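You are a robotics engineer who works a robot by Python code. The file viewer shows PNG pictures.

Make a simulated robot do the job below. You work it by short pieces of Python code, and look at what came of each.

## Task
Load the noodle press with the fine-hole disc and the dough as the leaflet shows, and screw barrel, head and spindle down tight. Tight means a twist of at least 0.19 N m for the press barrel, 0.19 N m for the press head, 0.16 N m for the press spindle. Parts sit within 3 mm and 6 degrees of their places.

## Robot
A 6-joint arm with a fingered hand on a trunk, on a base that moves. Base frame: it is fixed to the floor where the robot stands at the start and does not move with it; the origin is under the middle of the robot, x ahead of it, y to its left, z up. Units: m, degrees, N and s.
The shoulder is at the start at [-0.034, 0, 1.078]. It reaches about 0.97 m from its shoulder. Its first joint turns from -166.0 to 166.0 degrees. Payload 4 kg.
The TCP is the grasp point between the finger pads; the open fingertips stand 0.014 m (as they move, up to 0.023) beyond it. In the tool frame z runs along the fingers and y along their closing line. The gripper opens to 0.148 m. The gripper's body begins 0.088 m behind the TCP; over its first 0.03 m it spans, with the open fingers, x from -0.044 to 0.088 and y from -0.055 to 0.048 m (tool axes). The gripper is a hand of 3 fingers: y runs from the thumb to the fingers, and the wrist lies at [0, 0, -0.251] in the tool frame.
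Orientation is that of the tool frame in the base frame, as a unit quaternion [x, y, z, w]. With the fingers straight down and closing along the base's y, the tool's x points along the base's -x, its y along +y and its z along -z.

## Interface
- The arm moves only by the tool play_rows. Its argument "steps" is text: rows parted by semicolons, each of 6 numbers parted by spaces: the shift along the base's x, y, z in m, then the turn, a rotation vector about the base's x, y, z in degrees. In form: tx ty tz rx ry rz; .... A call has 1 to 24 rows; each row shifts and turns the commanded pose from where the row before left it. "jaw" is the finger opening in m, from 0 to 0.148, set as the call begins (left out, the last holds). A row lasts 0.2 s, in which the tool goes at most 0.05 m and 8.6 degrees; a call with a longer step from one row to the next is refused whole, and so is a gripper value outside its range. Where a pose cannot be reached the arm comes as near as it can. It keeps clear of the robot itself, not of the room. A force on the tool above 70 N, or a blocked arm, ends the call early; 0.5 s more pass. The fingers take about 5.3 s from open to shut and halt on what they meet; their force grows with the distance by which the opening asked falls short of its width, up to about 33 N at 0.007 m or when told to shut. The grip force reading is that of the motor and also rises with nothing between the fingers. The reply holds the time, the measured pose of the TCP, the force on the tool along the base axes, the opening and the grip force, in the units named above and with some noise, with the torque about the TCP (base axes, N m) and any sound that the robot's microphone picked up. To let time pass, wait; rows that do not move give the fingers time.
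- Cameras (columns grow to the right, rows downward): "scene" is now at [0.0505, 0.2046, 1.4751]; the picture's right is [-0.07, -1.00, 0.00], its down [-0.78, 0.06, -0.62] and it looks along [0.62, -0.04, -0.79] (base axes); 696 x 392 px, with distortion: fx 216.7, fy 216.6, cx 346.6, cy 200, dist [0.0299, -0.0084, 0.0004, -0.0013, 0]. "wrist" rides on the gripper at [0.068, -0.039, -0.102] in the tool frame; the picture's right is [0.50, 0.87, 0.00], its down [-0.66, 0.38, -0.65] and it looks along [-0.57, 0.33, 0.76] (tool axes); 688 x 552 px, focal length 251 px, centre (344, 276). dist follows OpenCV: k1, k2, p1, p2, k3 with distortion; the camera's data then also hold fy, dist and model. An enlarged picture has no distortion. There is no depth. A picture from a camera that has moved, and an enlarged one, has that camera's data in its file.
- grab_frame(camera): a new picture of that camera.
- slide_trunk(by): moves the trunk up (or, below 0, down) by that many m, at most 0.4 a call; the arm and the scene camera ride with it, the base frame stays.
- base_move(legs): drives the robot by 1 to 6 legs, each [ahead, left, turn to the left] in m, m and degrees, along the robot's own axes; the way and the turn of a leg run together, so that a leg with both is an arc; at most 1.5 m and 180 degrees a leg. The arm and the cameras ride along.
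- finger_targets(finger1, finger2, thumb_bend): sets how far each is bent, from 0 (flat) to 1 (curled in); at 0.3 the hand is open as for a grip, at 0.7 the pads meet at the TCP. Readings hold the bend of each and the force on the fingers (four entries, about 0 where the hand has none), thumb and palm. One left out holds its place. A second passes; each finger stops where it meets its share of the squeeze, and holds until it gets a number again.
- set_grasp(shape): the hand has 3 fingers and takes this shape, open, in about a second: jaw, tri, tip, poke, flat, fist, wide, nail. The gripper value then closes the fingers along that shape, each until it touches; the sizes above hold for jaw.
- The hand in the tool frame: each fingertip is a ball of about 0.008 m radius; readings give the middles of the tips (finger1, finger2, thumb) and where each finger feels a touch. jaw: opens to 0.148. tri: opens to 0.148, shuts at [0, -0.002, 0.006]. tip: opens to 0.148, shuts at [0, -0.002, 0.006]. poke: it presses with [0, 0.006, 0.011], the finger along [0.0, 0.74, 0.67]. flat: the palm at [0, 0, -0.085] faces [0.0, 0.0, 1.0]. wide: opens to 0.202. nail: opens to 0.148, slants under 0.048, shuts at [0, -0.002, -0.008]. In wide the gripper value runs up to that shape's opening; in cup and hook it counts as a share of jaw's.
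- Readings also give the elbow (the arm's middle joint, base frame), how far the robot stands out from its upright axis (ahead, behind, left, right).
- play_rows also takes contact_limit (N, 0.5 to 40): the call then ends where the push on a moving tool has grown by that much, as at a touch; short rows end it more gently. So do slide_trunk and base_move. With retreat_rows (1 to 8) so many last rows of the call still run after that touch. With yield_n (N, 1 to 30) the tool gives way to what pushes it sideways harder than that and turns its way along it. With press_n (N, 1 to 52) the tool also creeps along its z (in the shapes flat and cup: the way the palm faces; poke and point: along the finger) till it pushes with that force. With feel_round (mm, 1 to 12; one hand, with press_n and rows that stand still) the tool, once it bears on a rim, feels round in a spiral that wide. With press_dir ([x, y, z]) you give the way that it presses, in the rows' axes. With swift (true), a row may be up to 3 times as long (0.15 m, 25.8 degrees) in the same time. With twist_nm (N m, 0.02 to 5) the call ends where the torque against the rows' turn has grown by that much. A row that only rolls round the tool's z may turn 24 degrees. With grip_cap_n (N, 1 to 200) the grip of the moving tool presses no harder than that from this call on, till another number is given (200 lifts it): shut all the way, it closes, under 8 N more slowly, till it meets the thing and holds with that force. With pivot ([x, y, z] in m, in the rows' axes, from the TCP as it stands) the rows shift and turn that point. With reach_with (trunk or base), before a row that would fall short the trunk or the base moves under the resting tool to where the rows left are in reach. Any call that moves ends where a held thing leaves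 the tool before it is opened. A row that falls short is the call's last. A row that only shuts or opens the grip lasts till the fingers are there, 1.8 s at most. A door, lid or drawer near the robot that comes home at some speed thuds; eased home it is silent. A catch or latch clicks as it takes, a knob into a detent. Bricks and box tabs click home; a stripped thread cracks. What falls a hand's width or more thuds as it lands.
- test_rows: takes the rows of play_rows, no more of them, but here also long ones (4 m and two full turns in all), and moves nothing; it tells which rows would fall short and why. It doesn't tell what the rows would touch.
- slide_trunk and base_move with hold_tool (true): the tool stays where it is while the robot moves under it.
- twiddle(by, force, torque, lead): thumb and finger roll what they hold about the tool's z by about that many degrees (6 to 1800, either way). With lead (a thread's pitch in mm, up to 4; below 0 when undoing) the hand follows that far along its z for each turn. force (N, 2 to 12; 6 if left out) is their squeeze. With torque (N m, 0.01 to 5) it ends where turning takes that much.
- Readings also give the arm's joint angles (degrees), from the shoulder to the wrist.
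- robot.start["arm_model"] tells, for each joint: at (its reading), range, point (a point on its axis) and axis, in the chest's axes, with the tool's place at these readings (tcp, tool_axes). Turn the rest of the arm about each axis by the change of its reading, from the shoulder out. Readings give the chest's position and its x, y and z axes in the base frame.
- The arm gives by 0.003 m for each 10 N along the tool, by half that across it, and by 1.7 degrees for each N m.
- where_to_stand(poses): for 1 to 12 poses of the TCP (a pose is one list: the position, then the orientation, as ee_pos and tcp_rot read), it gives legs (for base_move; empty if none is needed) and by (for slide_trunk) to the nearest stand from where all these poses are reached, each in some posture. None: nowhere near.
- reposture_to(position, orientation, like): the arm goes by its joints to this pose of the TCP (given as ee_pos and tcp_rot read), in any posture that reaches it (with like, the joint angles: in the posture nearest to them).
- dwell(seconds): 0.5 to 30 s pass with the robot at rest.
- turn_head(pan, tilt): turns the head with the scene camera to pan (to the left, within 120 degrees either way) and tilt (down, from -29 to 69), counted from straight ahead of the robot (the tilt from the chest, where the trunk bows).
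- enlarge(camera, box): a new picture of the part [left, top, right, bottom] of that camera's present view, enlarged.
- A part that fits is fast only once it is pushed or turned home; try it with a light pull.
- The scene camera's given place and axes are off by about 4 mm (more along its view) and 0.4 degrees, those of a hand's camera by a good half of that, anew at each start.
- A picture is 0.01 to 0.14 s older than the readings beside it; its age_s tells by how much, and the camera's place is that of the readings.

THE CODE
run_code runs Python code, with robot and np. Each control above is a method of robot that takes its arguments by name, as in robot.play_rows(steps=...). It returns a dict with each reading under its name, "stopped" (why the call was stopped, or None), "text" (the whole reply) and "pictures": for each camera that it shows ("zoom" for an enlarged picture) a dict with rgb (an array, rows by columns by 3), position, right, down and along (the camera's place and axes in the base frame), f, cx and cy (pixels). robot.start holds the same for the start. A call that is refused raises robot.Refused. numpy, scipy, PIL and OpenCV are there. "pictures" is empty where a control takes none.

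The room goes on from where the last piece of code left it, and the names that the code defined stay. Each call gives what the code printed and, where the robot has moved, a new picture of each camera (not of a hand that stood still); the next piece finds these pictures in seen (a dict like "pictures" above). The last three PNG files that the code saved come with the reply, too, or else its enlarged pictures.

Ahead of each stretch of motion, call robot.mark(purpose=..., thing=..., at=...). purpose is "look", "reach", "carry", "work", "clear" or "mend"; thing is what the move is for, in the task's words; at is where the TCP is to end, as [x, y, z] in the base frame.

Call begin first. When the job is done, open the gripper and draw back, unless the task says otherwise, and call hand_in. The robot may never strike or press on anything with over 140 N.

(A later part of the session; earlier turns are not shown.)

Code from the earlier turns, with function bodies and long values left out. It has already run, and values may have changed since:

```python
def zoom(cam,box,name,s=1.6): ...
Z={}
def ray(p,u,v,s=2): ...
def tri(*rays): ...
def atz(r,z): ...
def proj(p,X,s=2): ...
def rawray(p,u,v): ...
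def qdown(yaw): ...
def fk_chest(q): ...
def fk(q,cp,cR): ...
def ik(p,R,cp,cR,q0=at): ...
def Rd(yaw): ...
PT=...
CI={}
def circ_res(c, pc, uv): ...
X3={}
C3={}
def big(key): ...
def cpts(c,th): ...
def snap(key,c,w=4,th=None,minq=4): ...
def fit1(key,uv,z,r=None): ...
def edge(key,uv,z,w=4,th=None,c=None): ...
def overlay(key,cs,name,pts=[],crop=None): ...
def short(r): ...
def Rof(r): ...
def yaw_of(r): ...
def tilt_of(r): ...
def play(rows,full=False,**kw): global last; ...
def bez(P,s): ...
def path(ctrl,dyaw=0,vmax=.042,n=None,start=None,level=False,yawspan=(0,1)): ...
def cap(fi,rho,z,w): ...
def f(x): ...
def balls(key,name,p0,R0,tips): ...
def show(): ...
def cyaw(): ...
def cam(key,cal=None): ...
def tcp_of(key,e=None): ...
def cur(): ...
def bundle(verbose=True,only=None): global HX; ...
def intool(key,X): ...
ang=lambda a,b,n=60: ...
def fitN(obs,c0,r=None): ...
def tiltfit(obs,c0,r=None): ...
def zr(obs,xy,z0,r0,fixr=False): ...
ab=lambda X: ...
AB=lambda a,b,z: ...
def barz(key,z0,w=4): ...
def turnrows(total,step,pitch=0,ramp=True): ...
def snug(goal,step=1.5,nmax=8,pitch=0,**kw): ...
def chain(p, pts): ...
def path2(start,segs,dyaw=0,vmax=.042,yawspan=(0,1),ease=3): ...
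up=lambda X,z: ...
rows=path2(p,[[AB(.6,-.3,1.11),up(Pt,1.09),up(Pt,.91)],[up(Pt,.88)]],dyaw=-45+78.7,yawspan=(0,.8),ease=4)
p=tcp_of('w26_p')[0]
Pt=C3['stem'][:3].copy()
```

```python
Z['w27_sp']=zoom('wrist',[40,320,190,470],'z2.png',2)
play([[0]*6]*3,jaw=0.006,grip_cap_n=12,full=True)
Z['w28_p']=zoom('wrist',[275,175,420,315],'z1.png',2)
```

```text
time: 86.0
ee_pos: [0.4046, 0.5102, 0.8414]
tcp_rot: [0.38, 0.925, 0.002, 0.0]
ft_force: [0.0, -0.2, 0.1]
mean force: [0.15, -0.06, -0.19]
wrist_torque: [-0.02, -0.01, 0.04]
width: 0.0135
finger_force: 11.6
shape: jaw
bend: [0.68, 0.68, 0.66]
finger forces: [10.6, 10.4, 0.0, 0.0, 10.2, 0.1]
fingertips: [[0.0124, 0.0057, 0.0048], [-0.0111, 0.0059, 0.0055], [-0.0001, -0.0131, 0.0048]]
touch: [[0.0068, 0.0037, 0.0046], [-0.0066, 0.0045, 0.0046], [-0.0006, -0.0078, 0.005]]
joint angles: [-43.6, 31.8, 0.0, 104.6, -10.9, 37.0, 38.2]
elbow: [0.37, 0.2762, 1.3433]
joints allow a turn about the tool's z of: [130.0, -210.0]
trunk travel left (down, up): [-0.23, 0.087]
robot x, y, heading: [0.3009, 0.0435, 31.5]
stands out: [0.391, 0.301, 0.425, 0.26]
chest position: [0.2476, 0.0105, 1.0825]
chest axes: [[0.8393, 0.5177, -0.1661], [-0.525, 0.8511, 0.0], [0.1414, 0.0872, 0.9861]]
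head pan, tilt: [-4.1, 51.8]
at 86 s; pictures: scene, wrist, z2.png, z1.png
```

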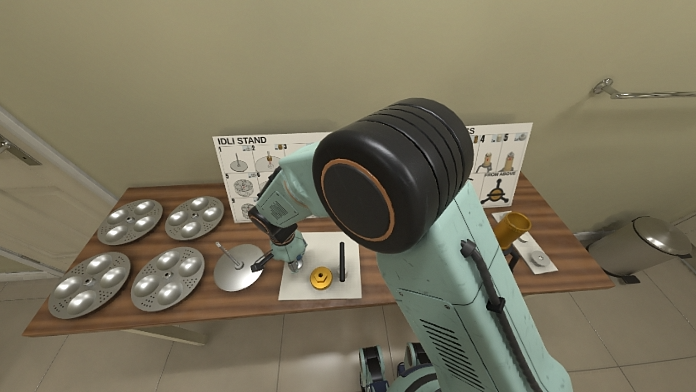

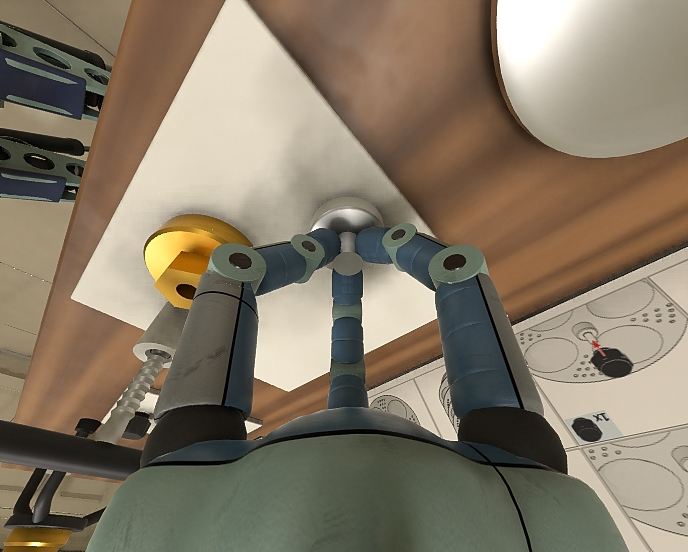

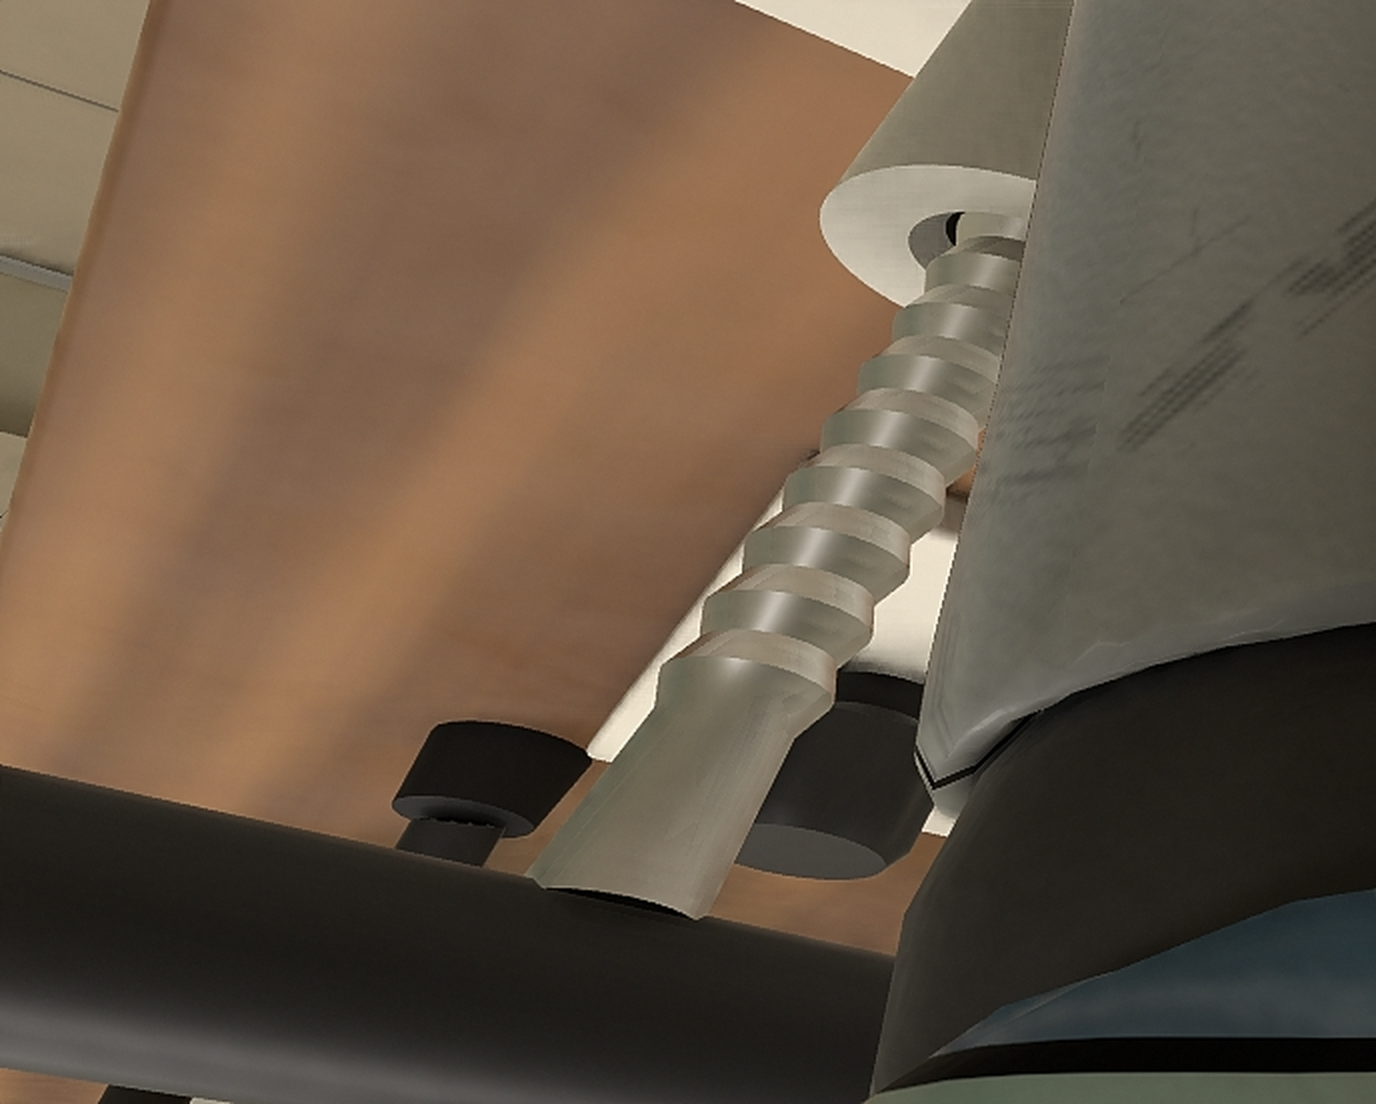

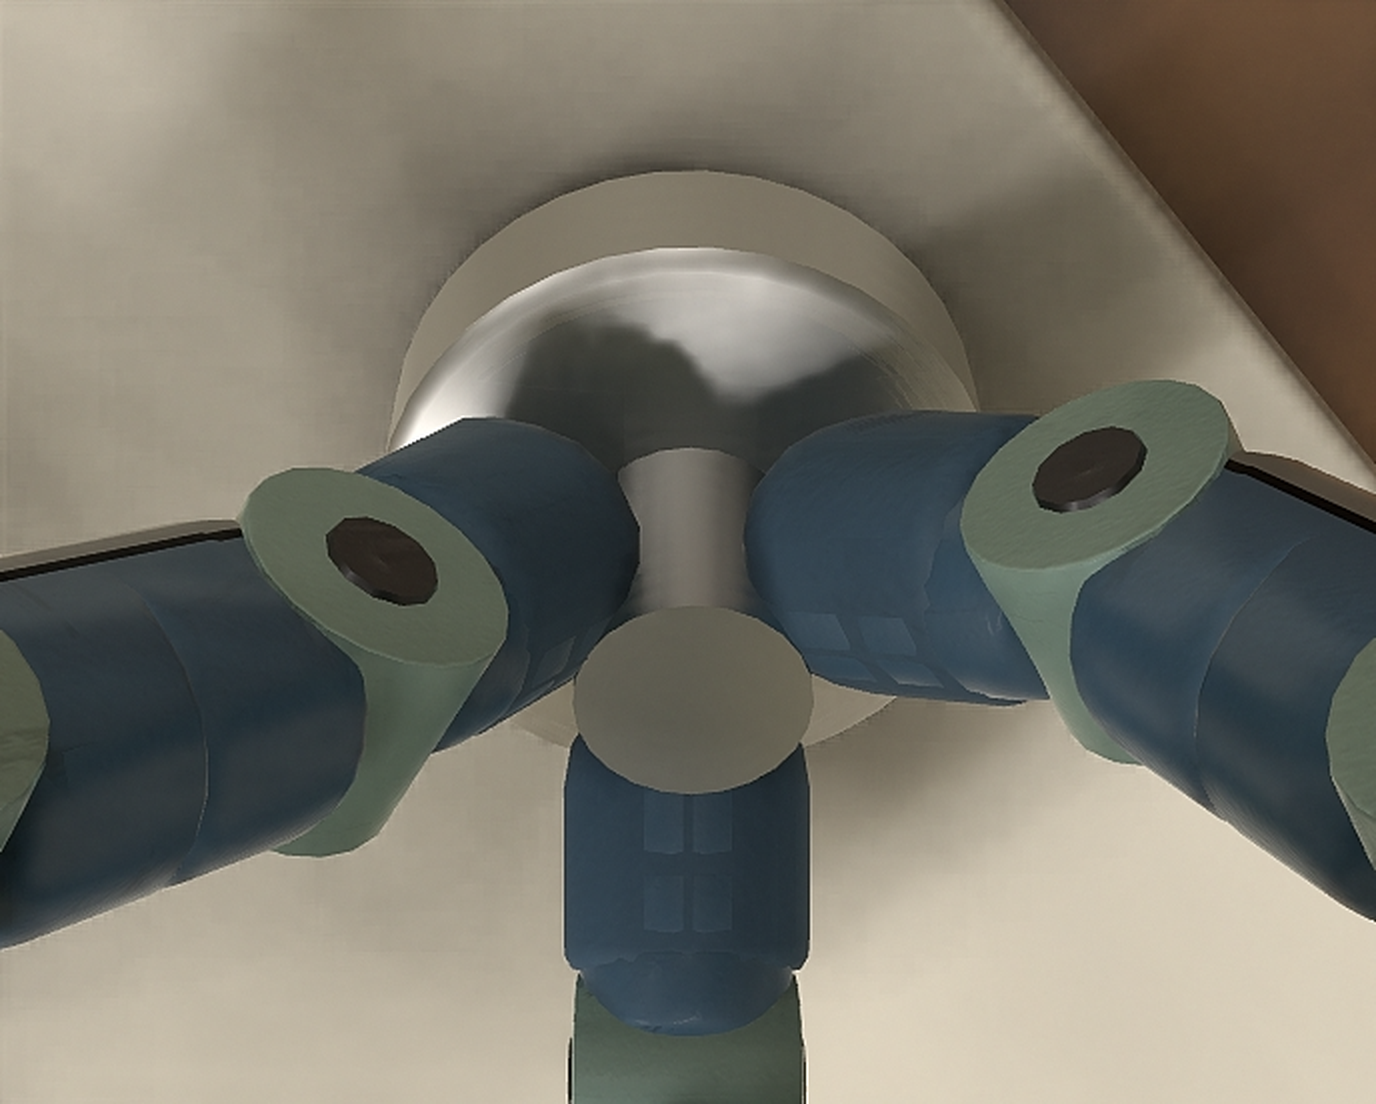

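```python
p=up(Pt,.8415)+[.0003,.0004,0];AX=np.array([.6995,0.0])
rows=path2(p,[[up(p,.91)],[up(p,1.12),up(AX,1.18),up(AX,1.068)]],dyaw=10,yawspan=(.2,.85),ease=4,vmax=.042)
for q in np.cumsum(rows,0): print(ab(q[:3]+p),q[5])
robot.mark(purpose="carry",thing="piston",at=[AX[0],AX[1],1.022])
play(rows);show()
Z['w29_p']=zoom('wrist',[275,135,420,285],'z1.png',2)
overlay('w29_p',[C3['lip']],'z1.png')
Z['s29_p']=zoom('scene',[480,185,580,250],'z2.png',2)
overlay('s29_p',[C3['lip']],'z2.png')
```

```text
[0.6111 0.2213 0.8516] 0.0
[0.6111 0.2213 0.8718] 0.0
[0.6111 0.2213 0.9021] 0.0
[0.6109 0.2165 0.942 ] 0.0
[0.6105 0.1986 0.978 ] 0.0
[0.6097 0.1716 1.008 ] 0.5668016194331981
[0.6089 0.1396 1.0325] 1.376518218623482
[0.6079 0.1046 1.0527] 2.1862348178137654
[0.6069 0.0679 1.0695] 2.995951417004049
[0.6059 0.03   1.0835] 3.8056680161943324
[ 0.6049 -0.0086  1.0951] 4.615384615384616
[ 0.6038 -0.0479  1.1047] 5.4251012145749
[ 0.6027 -0.0875  1.1123] 6.234817813765183
[ 0.6016 -0.1275  1.118 ] 7.044534412955467
[ 0.6006 -0.1677  1.1218] 7.854251012145751
[ 0.5995 -0.2081  1.1234] 8.663967611336034
[ 0.5984 -0.2484  1.1225] 9.473684210526315
[ 0.5973 -0.2886  1.1182] 10.0
[ 0.5962 -0.3277  1.1084] 10.0
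[ 0.5955 -0.3542  1.094 ] 10.0
[ 0.5952 -0.3659  1.0779] 10.0
[ 0.5951 -0.3676  1.068 ] 10.0
t 90.9 stop None pos [0.6997, -0.0009, 1.0667] yaw/tilt -35.02 [-0.07  0.14] F [-0.2, 0.0, -0.8] T [0.01, 0.0, 0.01] w 0.0129 ff 12.5 q7 -64.9
tcp [ 700.23   -0.01 1068.12] yaw -35.00 tilt [-0.12  0.16]
at 91 s; pictures: scene, wrist, z1.png, z2.png
```

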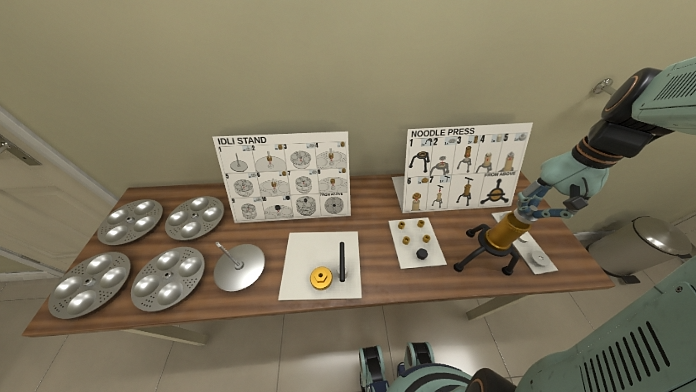

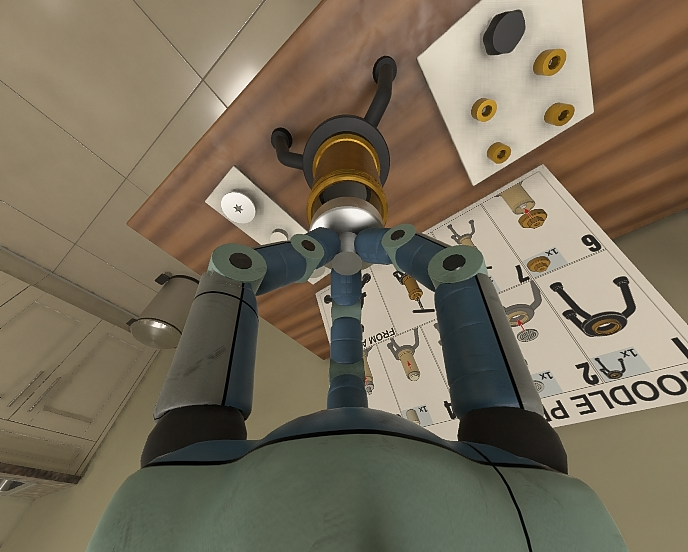

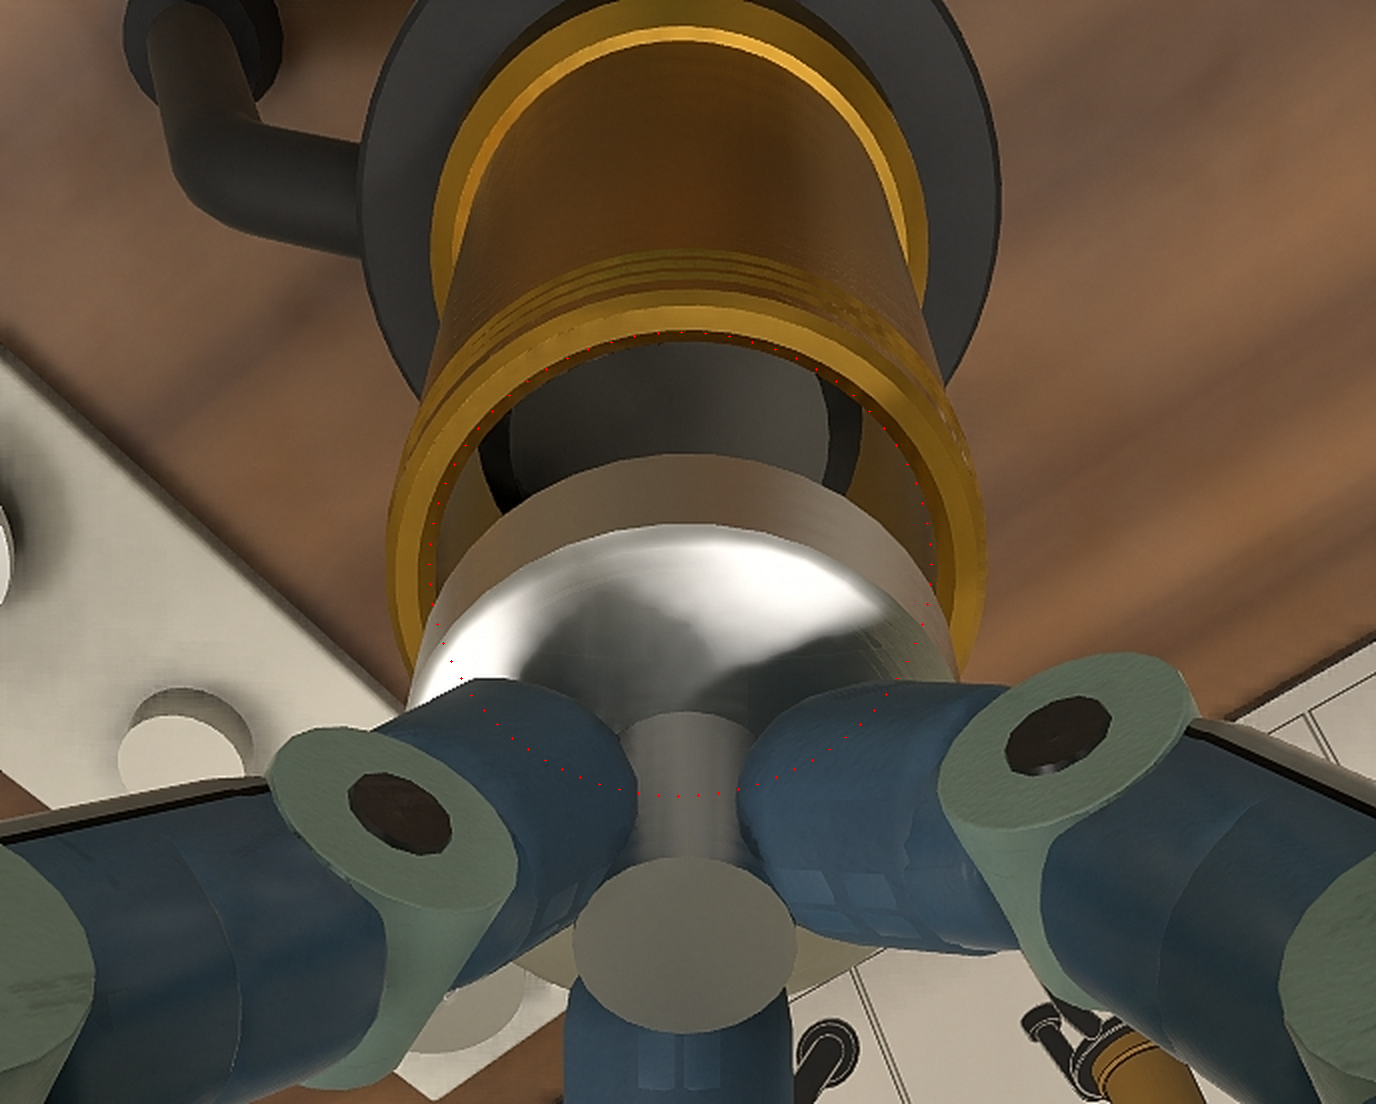

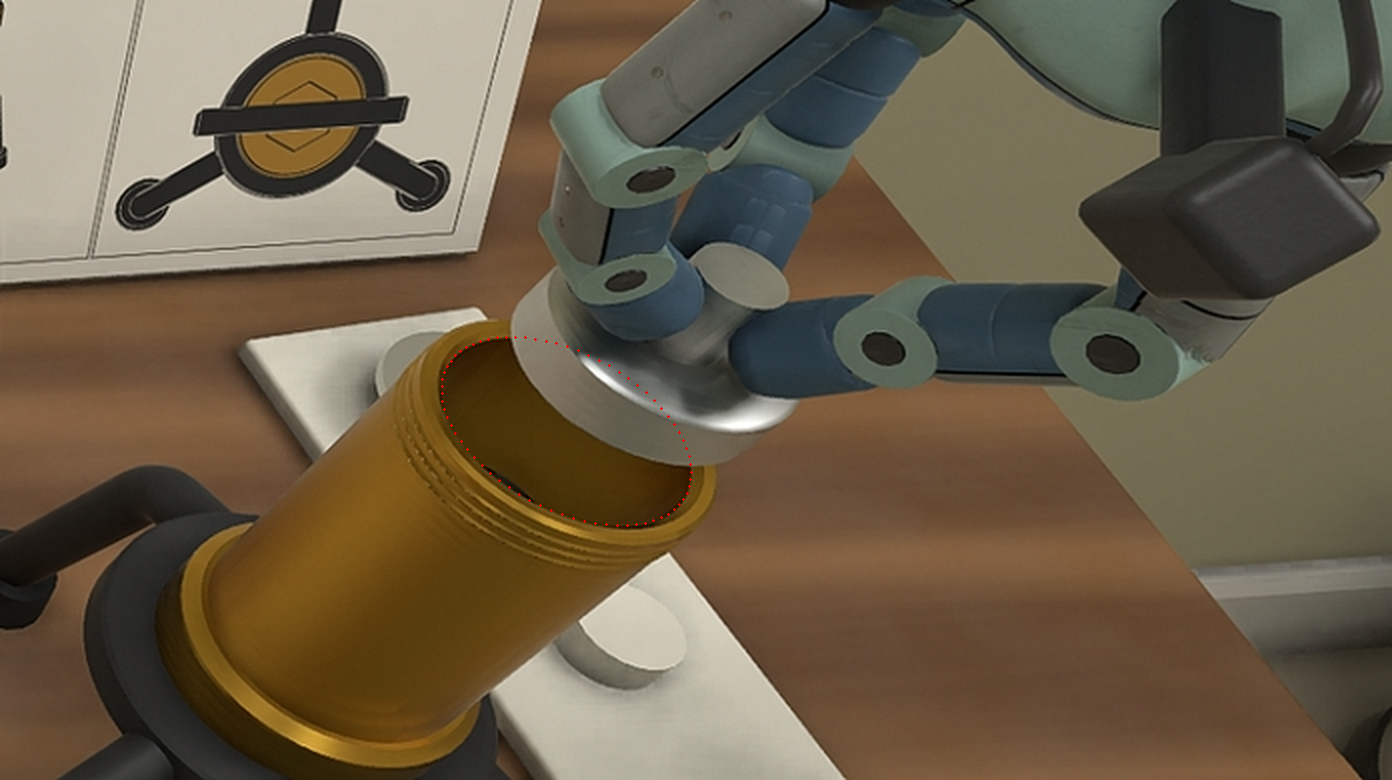

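```python
CI['lip'].append(edge('w29_p',[(435,560),(686,341),(938,560),(520,400),(850,398)],1.0125,3,th=ang(175-90,175+90)))
CI['lip'].append(edge('s29_p',None,1.0125,3,c=C3['lip'],th=ang(50,260)))
CI['colF'].append(edge('w29_p',[(430,245),(928,245),(480,110),(880,110)],.922,4,th=np.r_[ang(175-100,175-30,30),ang(175+30,175+100,30)]))
CI['pb29']=[edge('w29_p',[(440,595),(684,453),(925,592),(540,487),(830,488)],1.035,4,th=ang(175-58,175+58)),edge('s29_p',[(511,332),(560,413),(620,451),(690,465)],1.035,3,th=ang(152-80,152+80))]
C3['pb29']=np.r_[AX,1.035,.02275]
CI['st29']=[edge('w29_p',[(572,942),(684,856),(797,940),(684,1033)],1.067,3),edge('s29_p',[(689,267),(725,243),(788,288),(755,309)],1.067,3)]
C3['st29']=np.r_[AX,1.067,.008]
bundle(only=['w29','lip','colF','pb29','st29'])
print(fitN(CI['pb29'],C3['pb29'],r=.02275)*1e3,tcp_of('w29_p')[0])
```

```text
w29_p [0.7005 0.0003 1.0125 0.0235] 58
s29_p [ 0.6995 -0.      1.0125  0.0235] 47
w29_p [0.7006 0.0003 0.922  0.0325] 59
w29_p [ 0.7004 -0.0001  1.035   0.0229] 60
s29_p [ 0.6994 -0.0005  1.035   0.0229] 58
w29_p [ 0.7005 -0.0004  1.067   0.008 ] 83
s29_p [ 0.6992 -0.0003  1.067   0.0082] 52
scene [0.2815 0.3292 0.2751] [-0.5333  1.7668  2.173 ] sd [0.6826 1.38   1.6328]
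wrist [ 0.2039 -0.0409 -0.0767] [-1.8328 -1.0302 -2.0983] tool [ 0.9459 -2.6625 -0.9162] sd [0.0493 0.0511 0.0572] [0.2531 1.3125 1.513 ]
w29 [ 0.0174 -0.0241 -0.0048] [-0.436  -0.5143 -0.143 ]
lip [ 699.97   -0.24 1012.13   23.46] [0.3 0.4 0.3 0.3 0.5]
colF [699.98  -0.2  921.61  32.54] [0.3 0.2 0.3 0.3]
pb29 [ 699.73   -0.54 1034.84   22.87] [0.4 0.3]
st29 [ 700.42   -0.93 1066.16    8.04] [0.6 0.7]
hand [ 60.5927 -42.071    8.5035  53.2598  -8.9451   7.9385] [0.3 0.4 0.5 0.7 0.2 0.6]
[ 699.6062   -0.5167 1034.7984   22.75  ] [ 0.6997 -0.0005  1.0679]
at 91 s; pictures: none, as the robot has not moved
```

```python
rows=[[.0002,.0003,-.004,0,0,0]]+[[0,0,-.005,0,0,0]]*2+[[0,0,-.003,0,0,0]]*3+[[0,0,-.004,0,0,0]]*4+[[0,0,-.0015,0,0,0]]*12
play(rows,contact_limit=3,full=True);show()
Z['w30_p']=zoom('wrist',[275,160,420,310],'z1.png',2)
Z['s30_p']=zoom('scene',[480,190,570,250],'z2.png',2)
```

```text
time: 94.7
ee_pos: [0.6998, -0.0008, 1.021]
tcp_rot: [0.296, 0.955, 0.0, -0.002]
ft_force: [-0.7, 0.6, 0.4]
wrist_torque: [-0.01, -0.02, -0.01]
width: 0.0122
finger_force: 12.1
shape: jaw
bend: [0.68, 0.68, 0.66]
finger forces: [12.2, 12.6, 0.1, 0.1, 10.8, 0.1]
fingertips: [[0.0111, 0.0055, 0.005], [-0.0103, 0.005, 0.0044], [0.0001, -0.0141, 0.0062]]
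touch: [[0.0076, 0.0041, 0.0052], [-0.0081, 0.0042, 0.0047], [-0.0001, -0.0075, 0.0069]]
joint angles: [38.3, 5.5, 0.0, 110.9, 7.2, 56.4, -65.6]
elbow: [0.3934, 0.051, 1.4309]
joints allow a turn about the tool's z of: [230.0, -100.0]
trunk travel left (down, up): [-0.23, 0.087]
robot x, y, heading: [0.3009, 0.0435, 31.5]
stands out: [0.375, 0.301, 0.34, 0.306]
chest position: [0.2476, 0.0105, 1.0824]
chest axes: [[0.8393, 0.5177, -0.166], [-0.525, 0.8511, 0.0], [0.1413, 0.0872, 0.9861]]
head pan, tilt: [-4.1, 51.8]
stopped in row 17: the force on the tool changed by as much as was asked; the commanded pose now lies on the row's line, as far along as the tool got
tcp [ 699.19   -0.12 1021.24] yaw -34.57 tilt [-0.11  0.06]
at 95 s; pictures: scene, wrist, z1.png, z2.png
```

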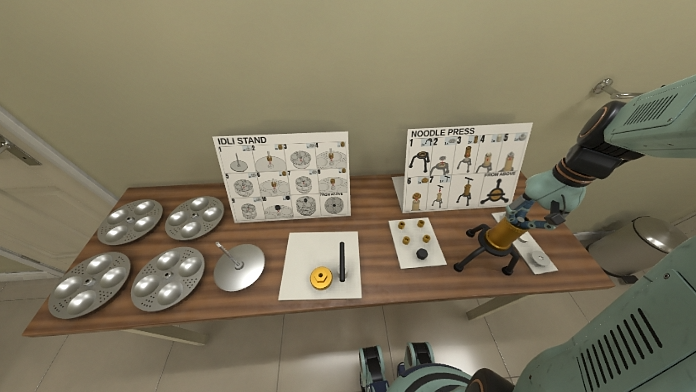

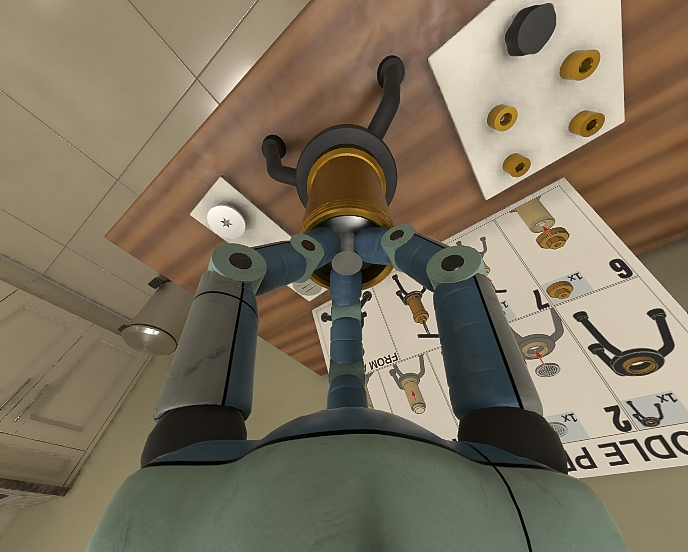

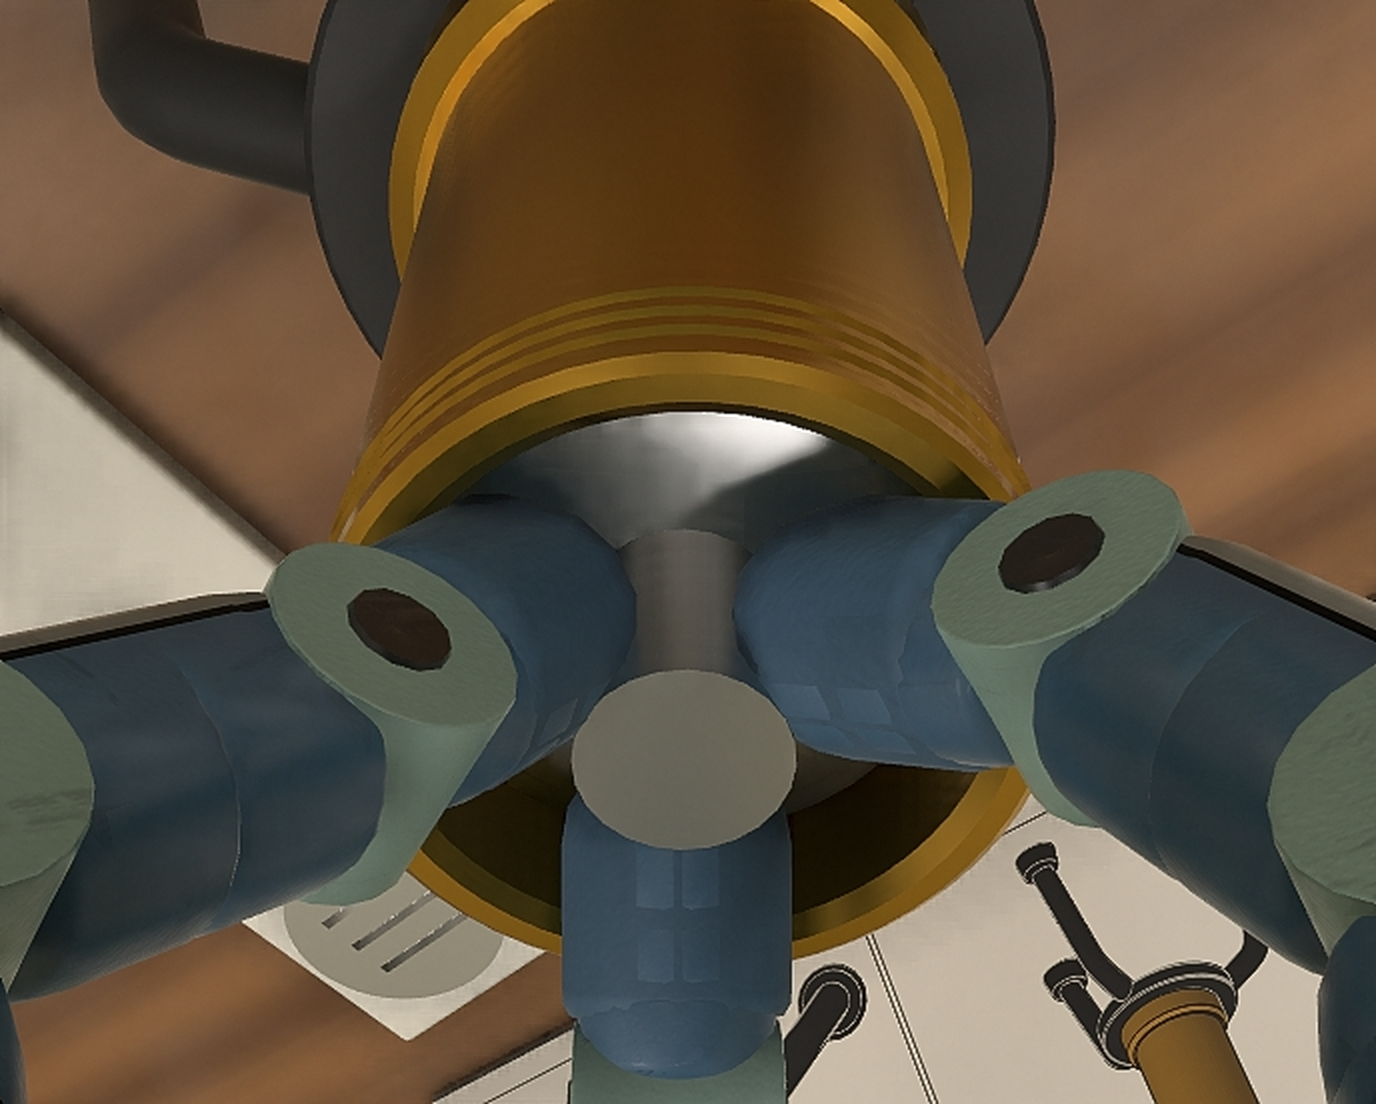

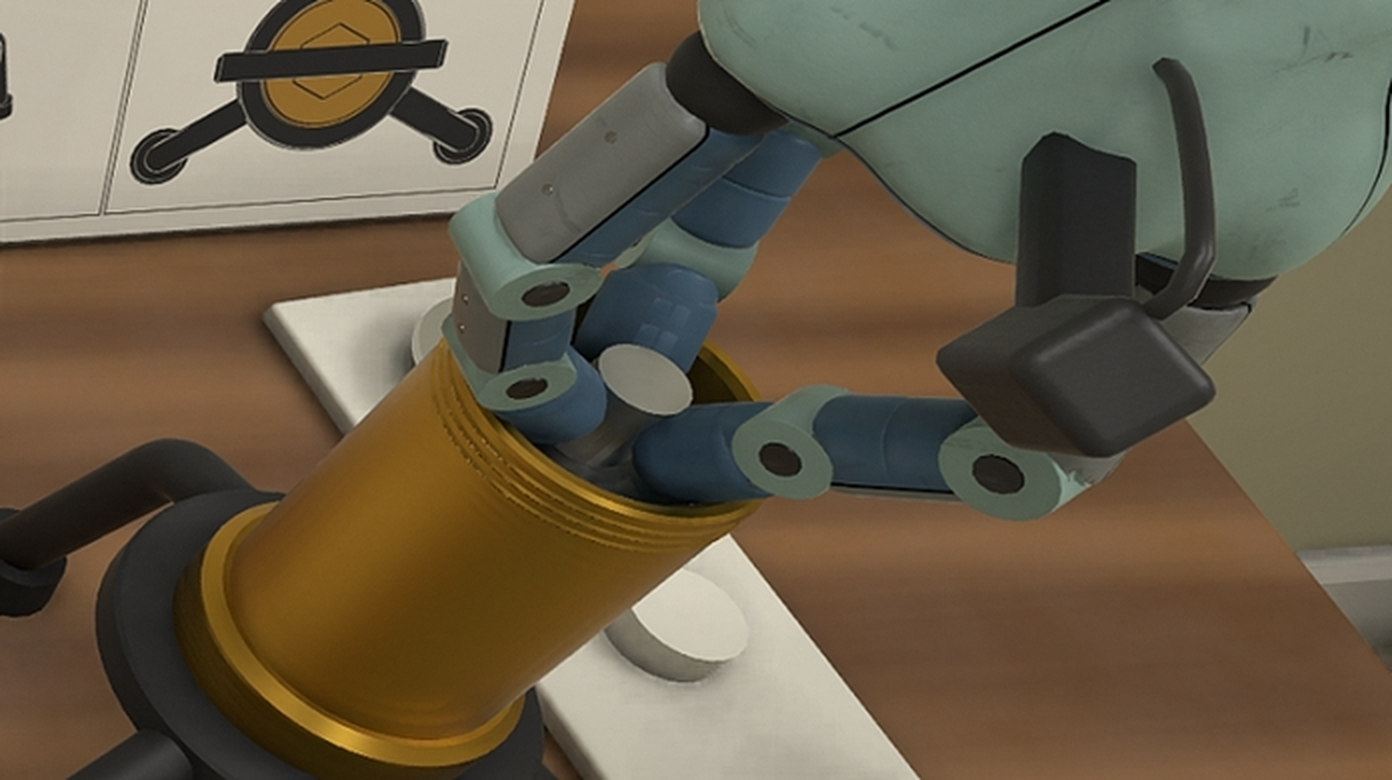

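```python
robot.mark(purpose="clear",thing="piston",at=[0.6995,0.0,1.06])
play([[0,0,.004,0,0,0],[0,0,.001,0,0,0],[0,0,.0005,0,0,0],[0,0,.001,0,0,0],[0,0,.008,0,0,0],[0,0,.015,0,0,0],[0,0,.010,0,0,0]],jaw=0.022,full=True);show()
Z['w31_p']=zoom('wrist',[275,135,420,275],'z1.png',2)
overlay('w31_p',[C3['lip'],np.r_[AX,1.010,.008]],'z1.png')
Z['s31_p']=zoom('scene',[480,195,550,250],'z2.png',2)
overlay('s31_p',[C3['lip'],np.r_[AX,1.010,.008]],'z2.png')
```

```text
time: 96.6
ee_pos: [0.701, -0.0006, 1.0596]
tcp_rot: [0.296, 0.955, 0.0, -0.002]
ft_force: [-0.3, 0.2, 0.2]
wrist_torque: [-0.02, -0.03, 0.0]
width: 0.0221
finger_force: 0.1
shape: jaw
bend: [0.64, 0.64, 0.64]
finger forces: [0.0, 0.0, 0.0, 0.0, 0.0, 0.0]
fingertips: [[0.0161, 0.0091, 0.0061], [-0.0155, 0.0094, 0.0056], [0.0002, -0.0191, 0.0055]]
joint angles: [38.8, 3.0, 0.0, 107.3, 6.8, 62.6, -65.3]
elbow: [0.3806, 0.0499, 1.438]
joints allow a turn about the tool's z of: [230.0, -100.0]
trunk travel left (down, up): [-0.23, 0.087]
robot x, y, heading: [0.3009, 0.0435, 31.5]
stands out: [0.374, 0.301, 0.34, 0.304]
chest position: [0.2476, 0.0105, 1.0825]
chest axes: [[0.8393, 0.5177, -0.1661], [-0.525, 0.8511, 0.0], [0.1414, 0.0872, 0.9861]]
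head pan, tilt: [-4.1, 51.8]
tcp [ 699.54   -1.25 1060.78] yaw -34.54 tilt [-0.09  0.02]
at 97 s; pictures: scene, wrist, z1.png, z2.png
```

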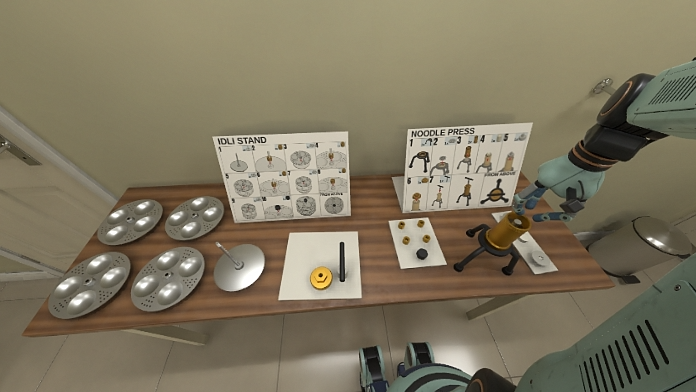

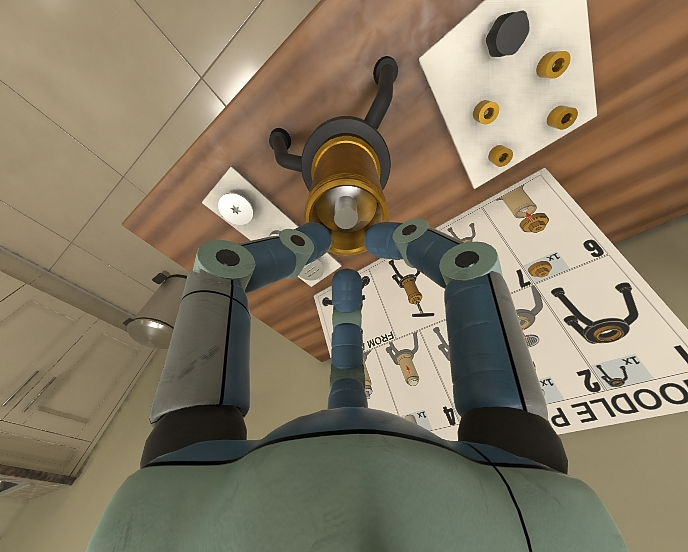

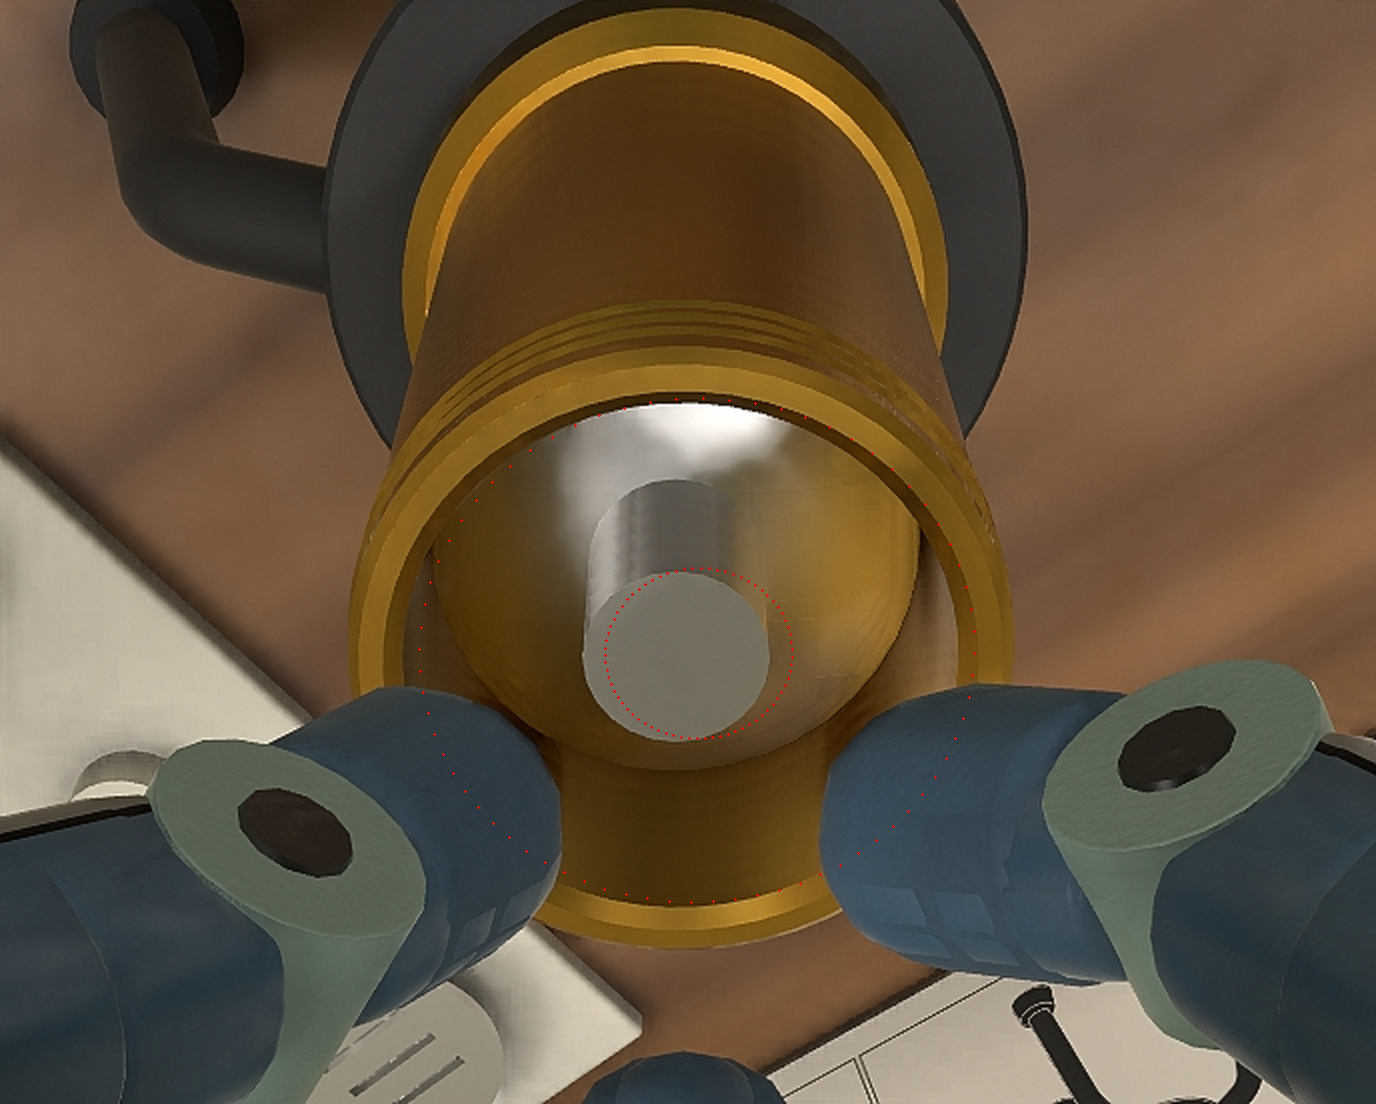

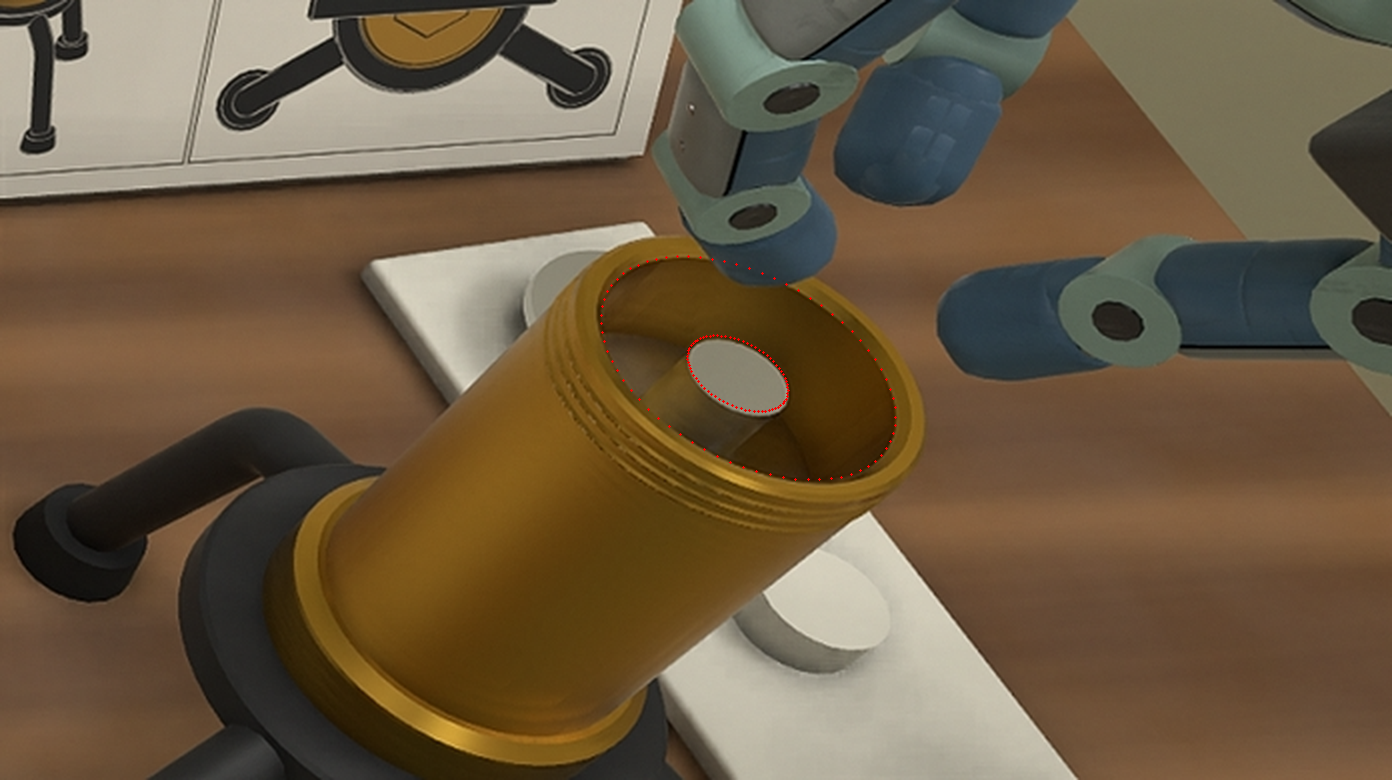

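```python
H=C3['hhole'][:3].copy();p=np.array([.6998,-.0002,1.0605])
rows=path2(p,[[AB(.59,-.3,1.10),up(H,1.10),up(H,.94)],[up(H,.875)]],dyaw=-31.6+34.6,yawspan=(0,.8),ease=4)
for q in np.cumsum(rows,0): print(ab(q[:3]+p),q[5])
robot.mark(purpose="reach",thing="press head",at=[H[0],H[1],0.824])
play(rows,jaw=0.078);show()
Z['w32_h']=zoom('wrist',[265,150,430,305],'z1.png',2)
overlay('w32_h',[C3['hhole'],np.r_[H[:2],.8237,.0312]],'z1.png')
Z['s32_h']=zoom('scene',[275,225,375,305],'z2.png',2)
```

```text
[ 0.5946 -0.3589  1.0647] 0.05859375
[ 0.5932 -0.3399  1.0704] 0.17578125
[ 0.591  -0.3106  1.0758] 0.3515625
[ 0.5882 -0.2712  1.0801] 0.5859375
[ 0.5853 -0.2315  1.082 ] 0.8203125
[ 0.5825 -0.1918  1.0823] 1.0546875
[ 0.5796 -0.1522  1.0809] 1.2890625
[ 0.5768 -0.1126  1.0778] 1.5234375
[ 0.574  -0.0732  1.0731] 1.7578125
[ 0.5712 -0.034   1.0663] 1.9921875
[0.5685 0.0046 1.0571] 2.2265625
[0.5658 0.0423 1.0448] 2.4609375
[0.5633 0.0783 1.0281] 2.6953125
[0.561  0.1106 1.0052] 2.9296875
[0.5593 0.1342 0.9735] 3.0
[0.5588 0.1414 0.9347] 3.0
[0.5588 0.1414 0.9049] 3.0
[0.5588 0.1414 0.885 ] 3.0
[0.5588 0.1414 0.875 ] 3.0
t 100.9 stop None pos [0.4021, 0.4133, 0.8748] yaw/tilt -31.94 [-0.25 -0.05] F [-0.6, -0.5, 0.9] T [0.03, -0.01, 0.01] w 0.0775 ff 0.0 q7 23.6
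tcp [400.89 413.29 874.97] yaw -31.85 tilt [-0.17 -0.  ]
at 101 s; pictures: scene, wrist, z1.png, z2.png
```

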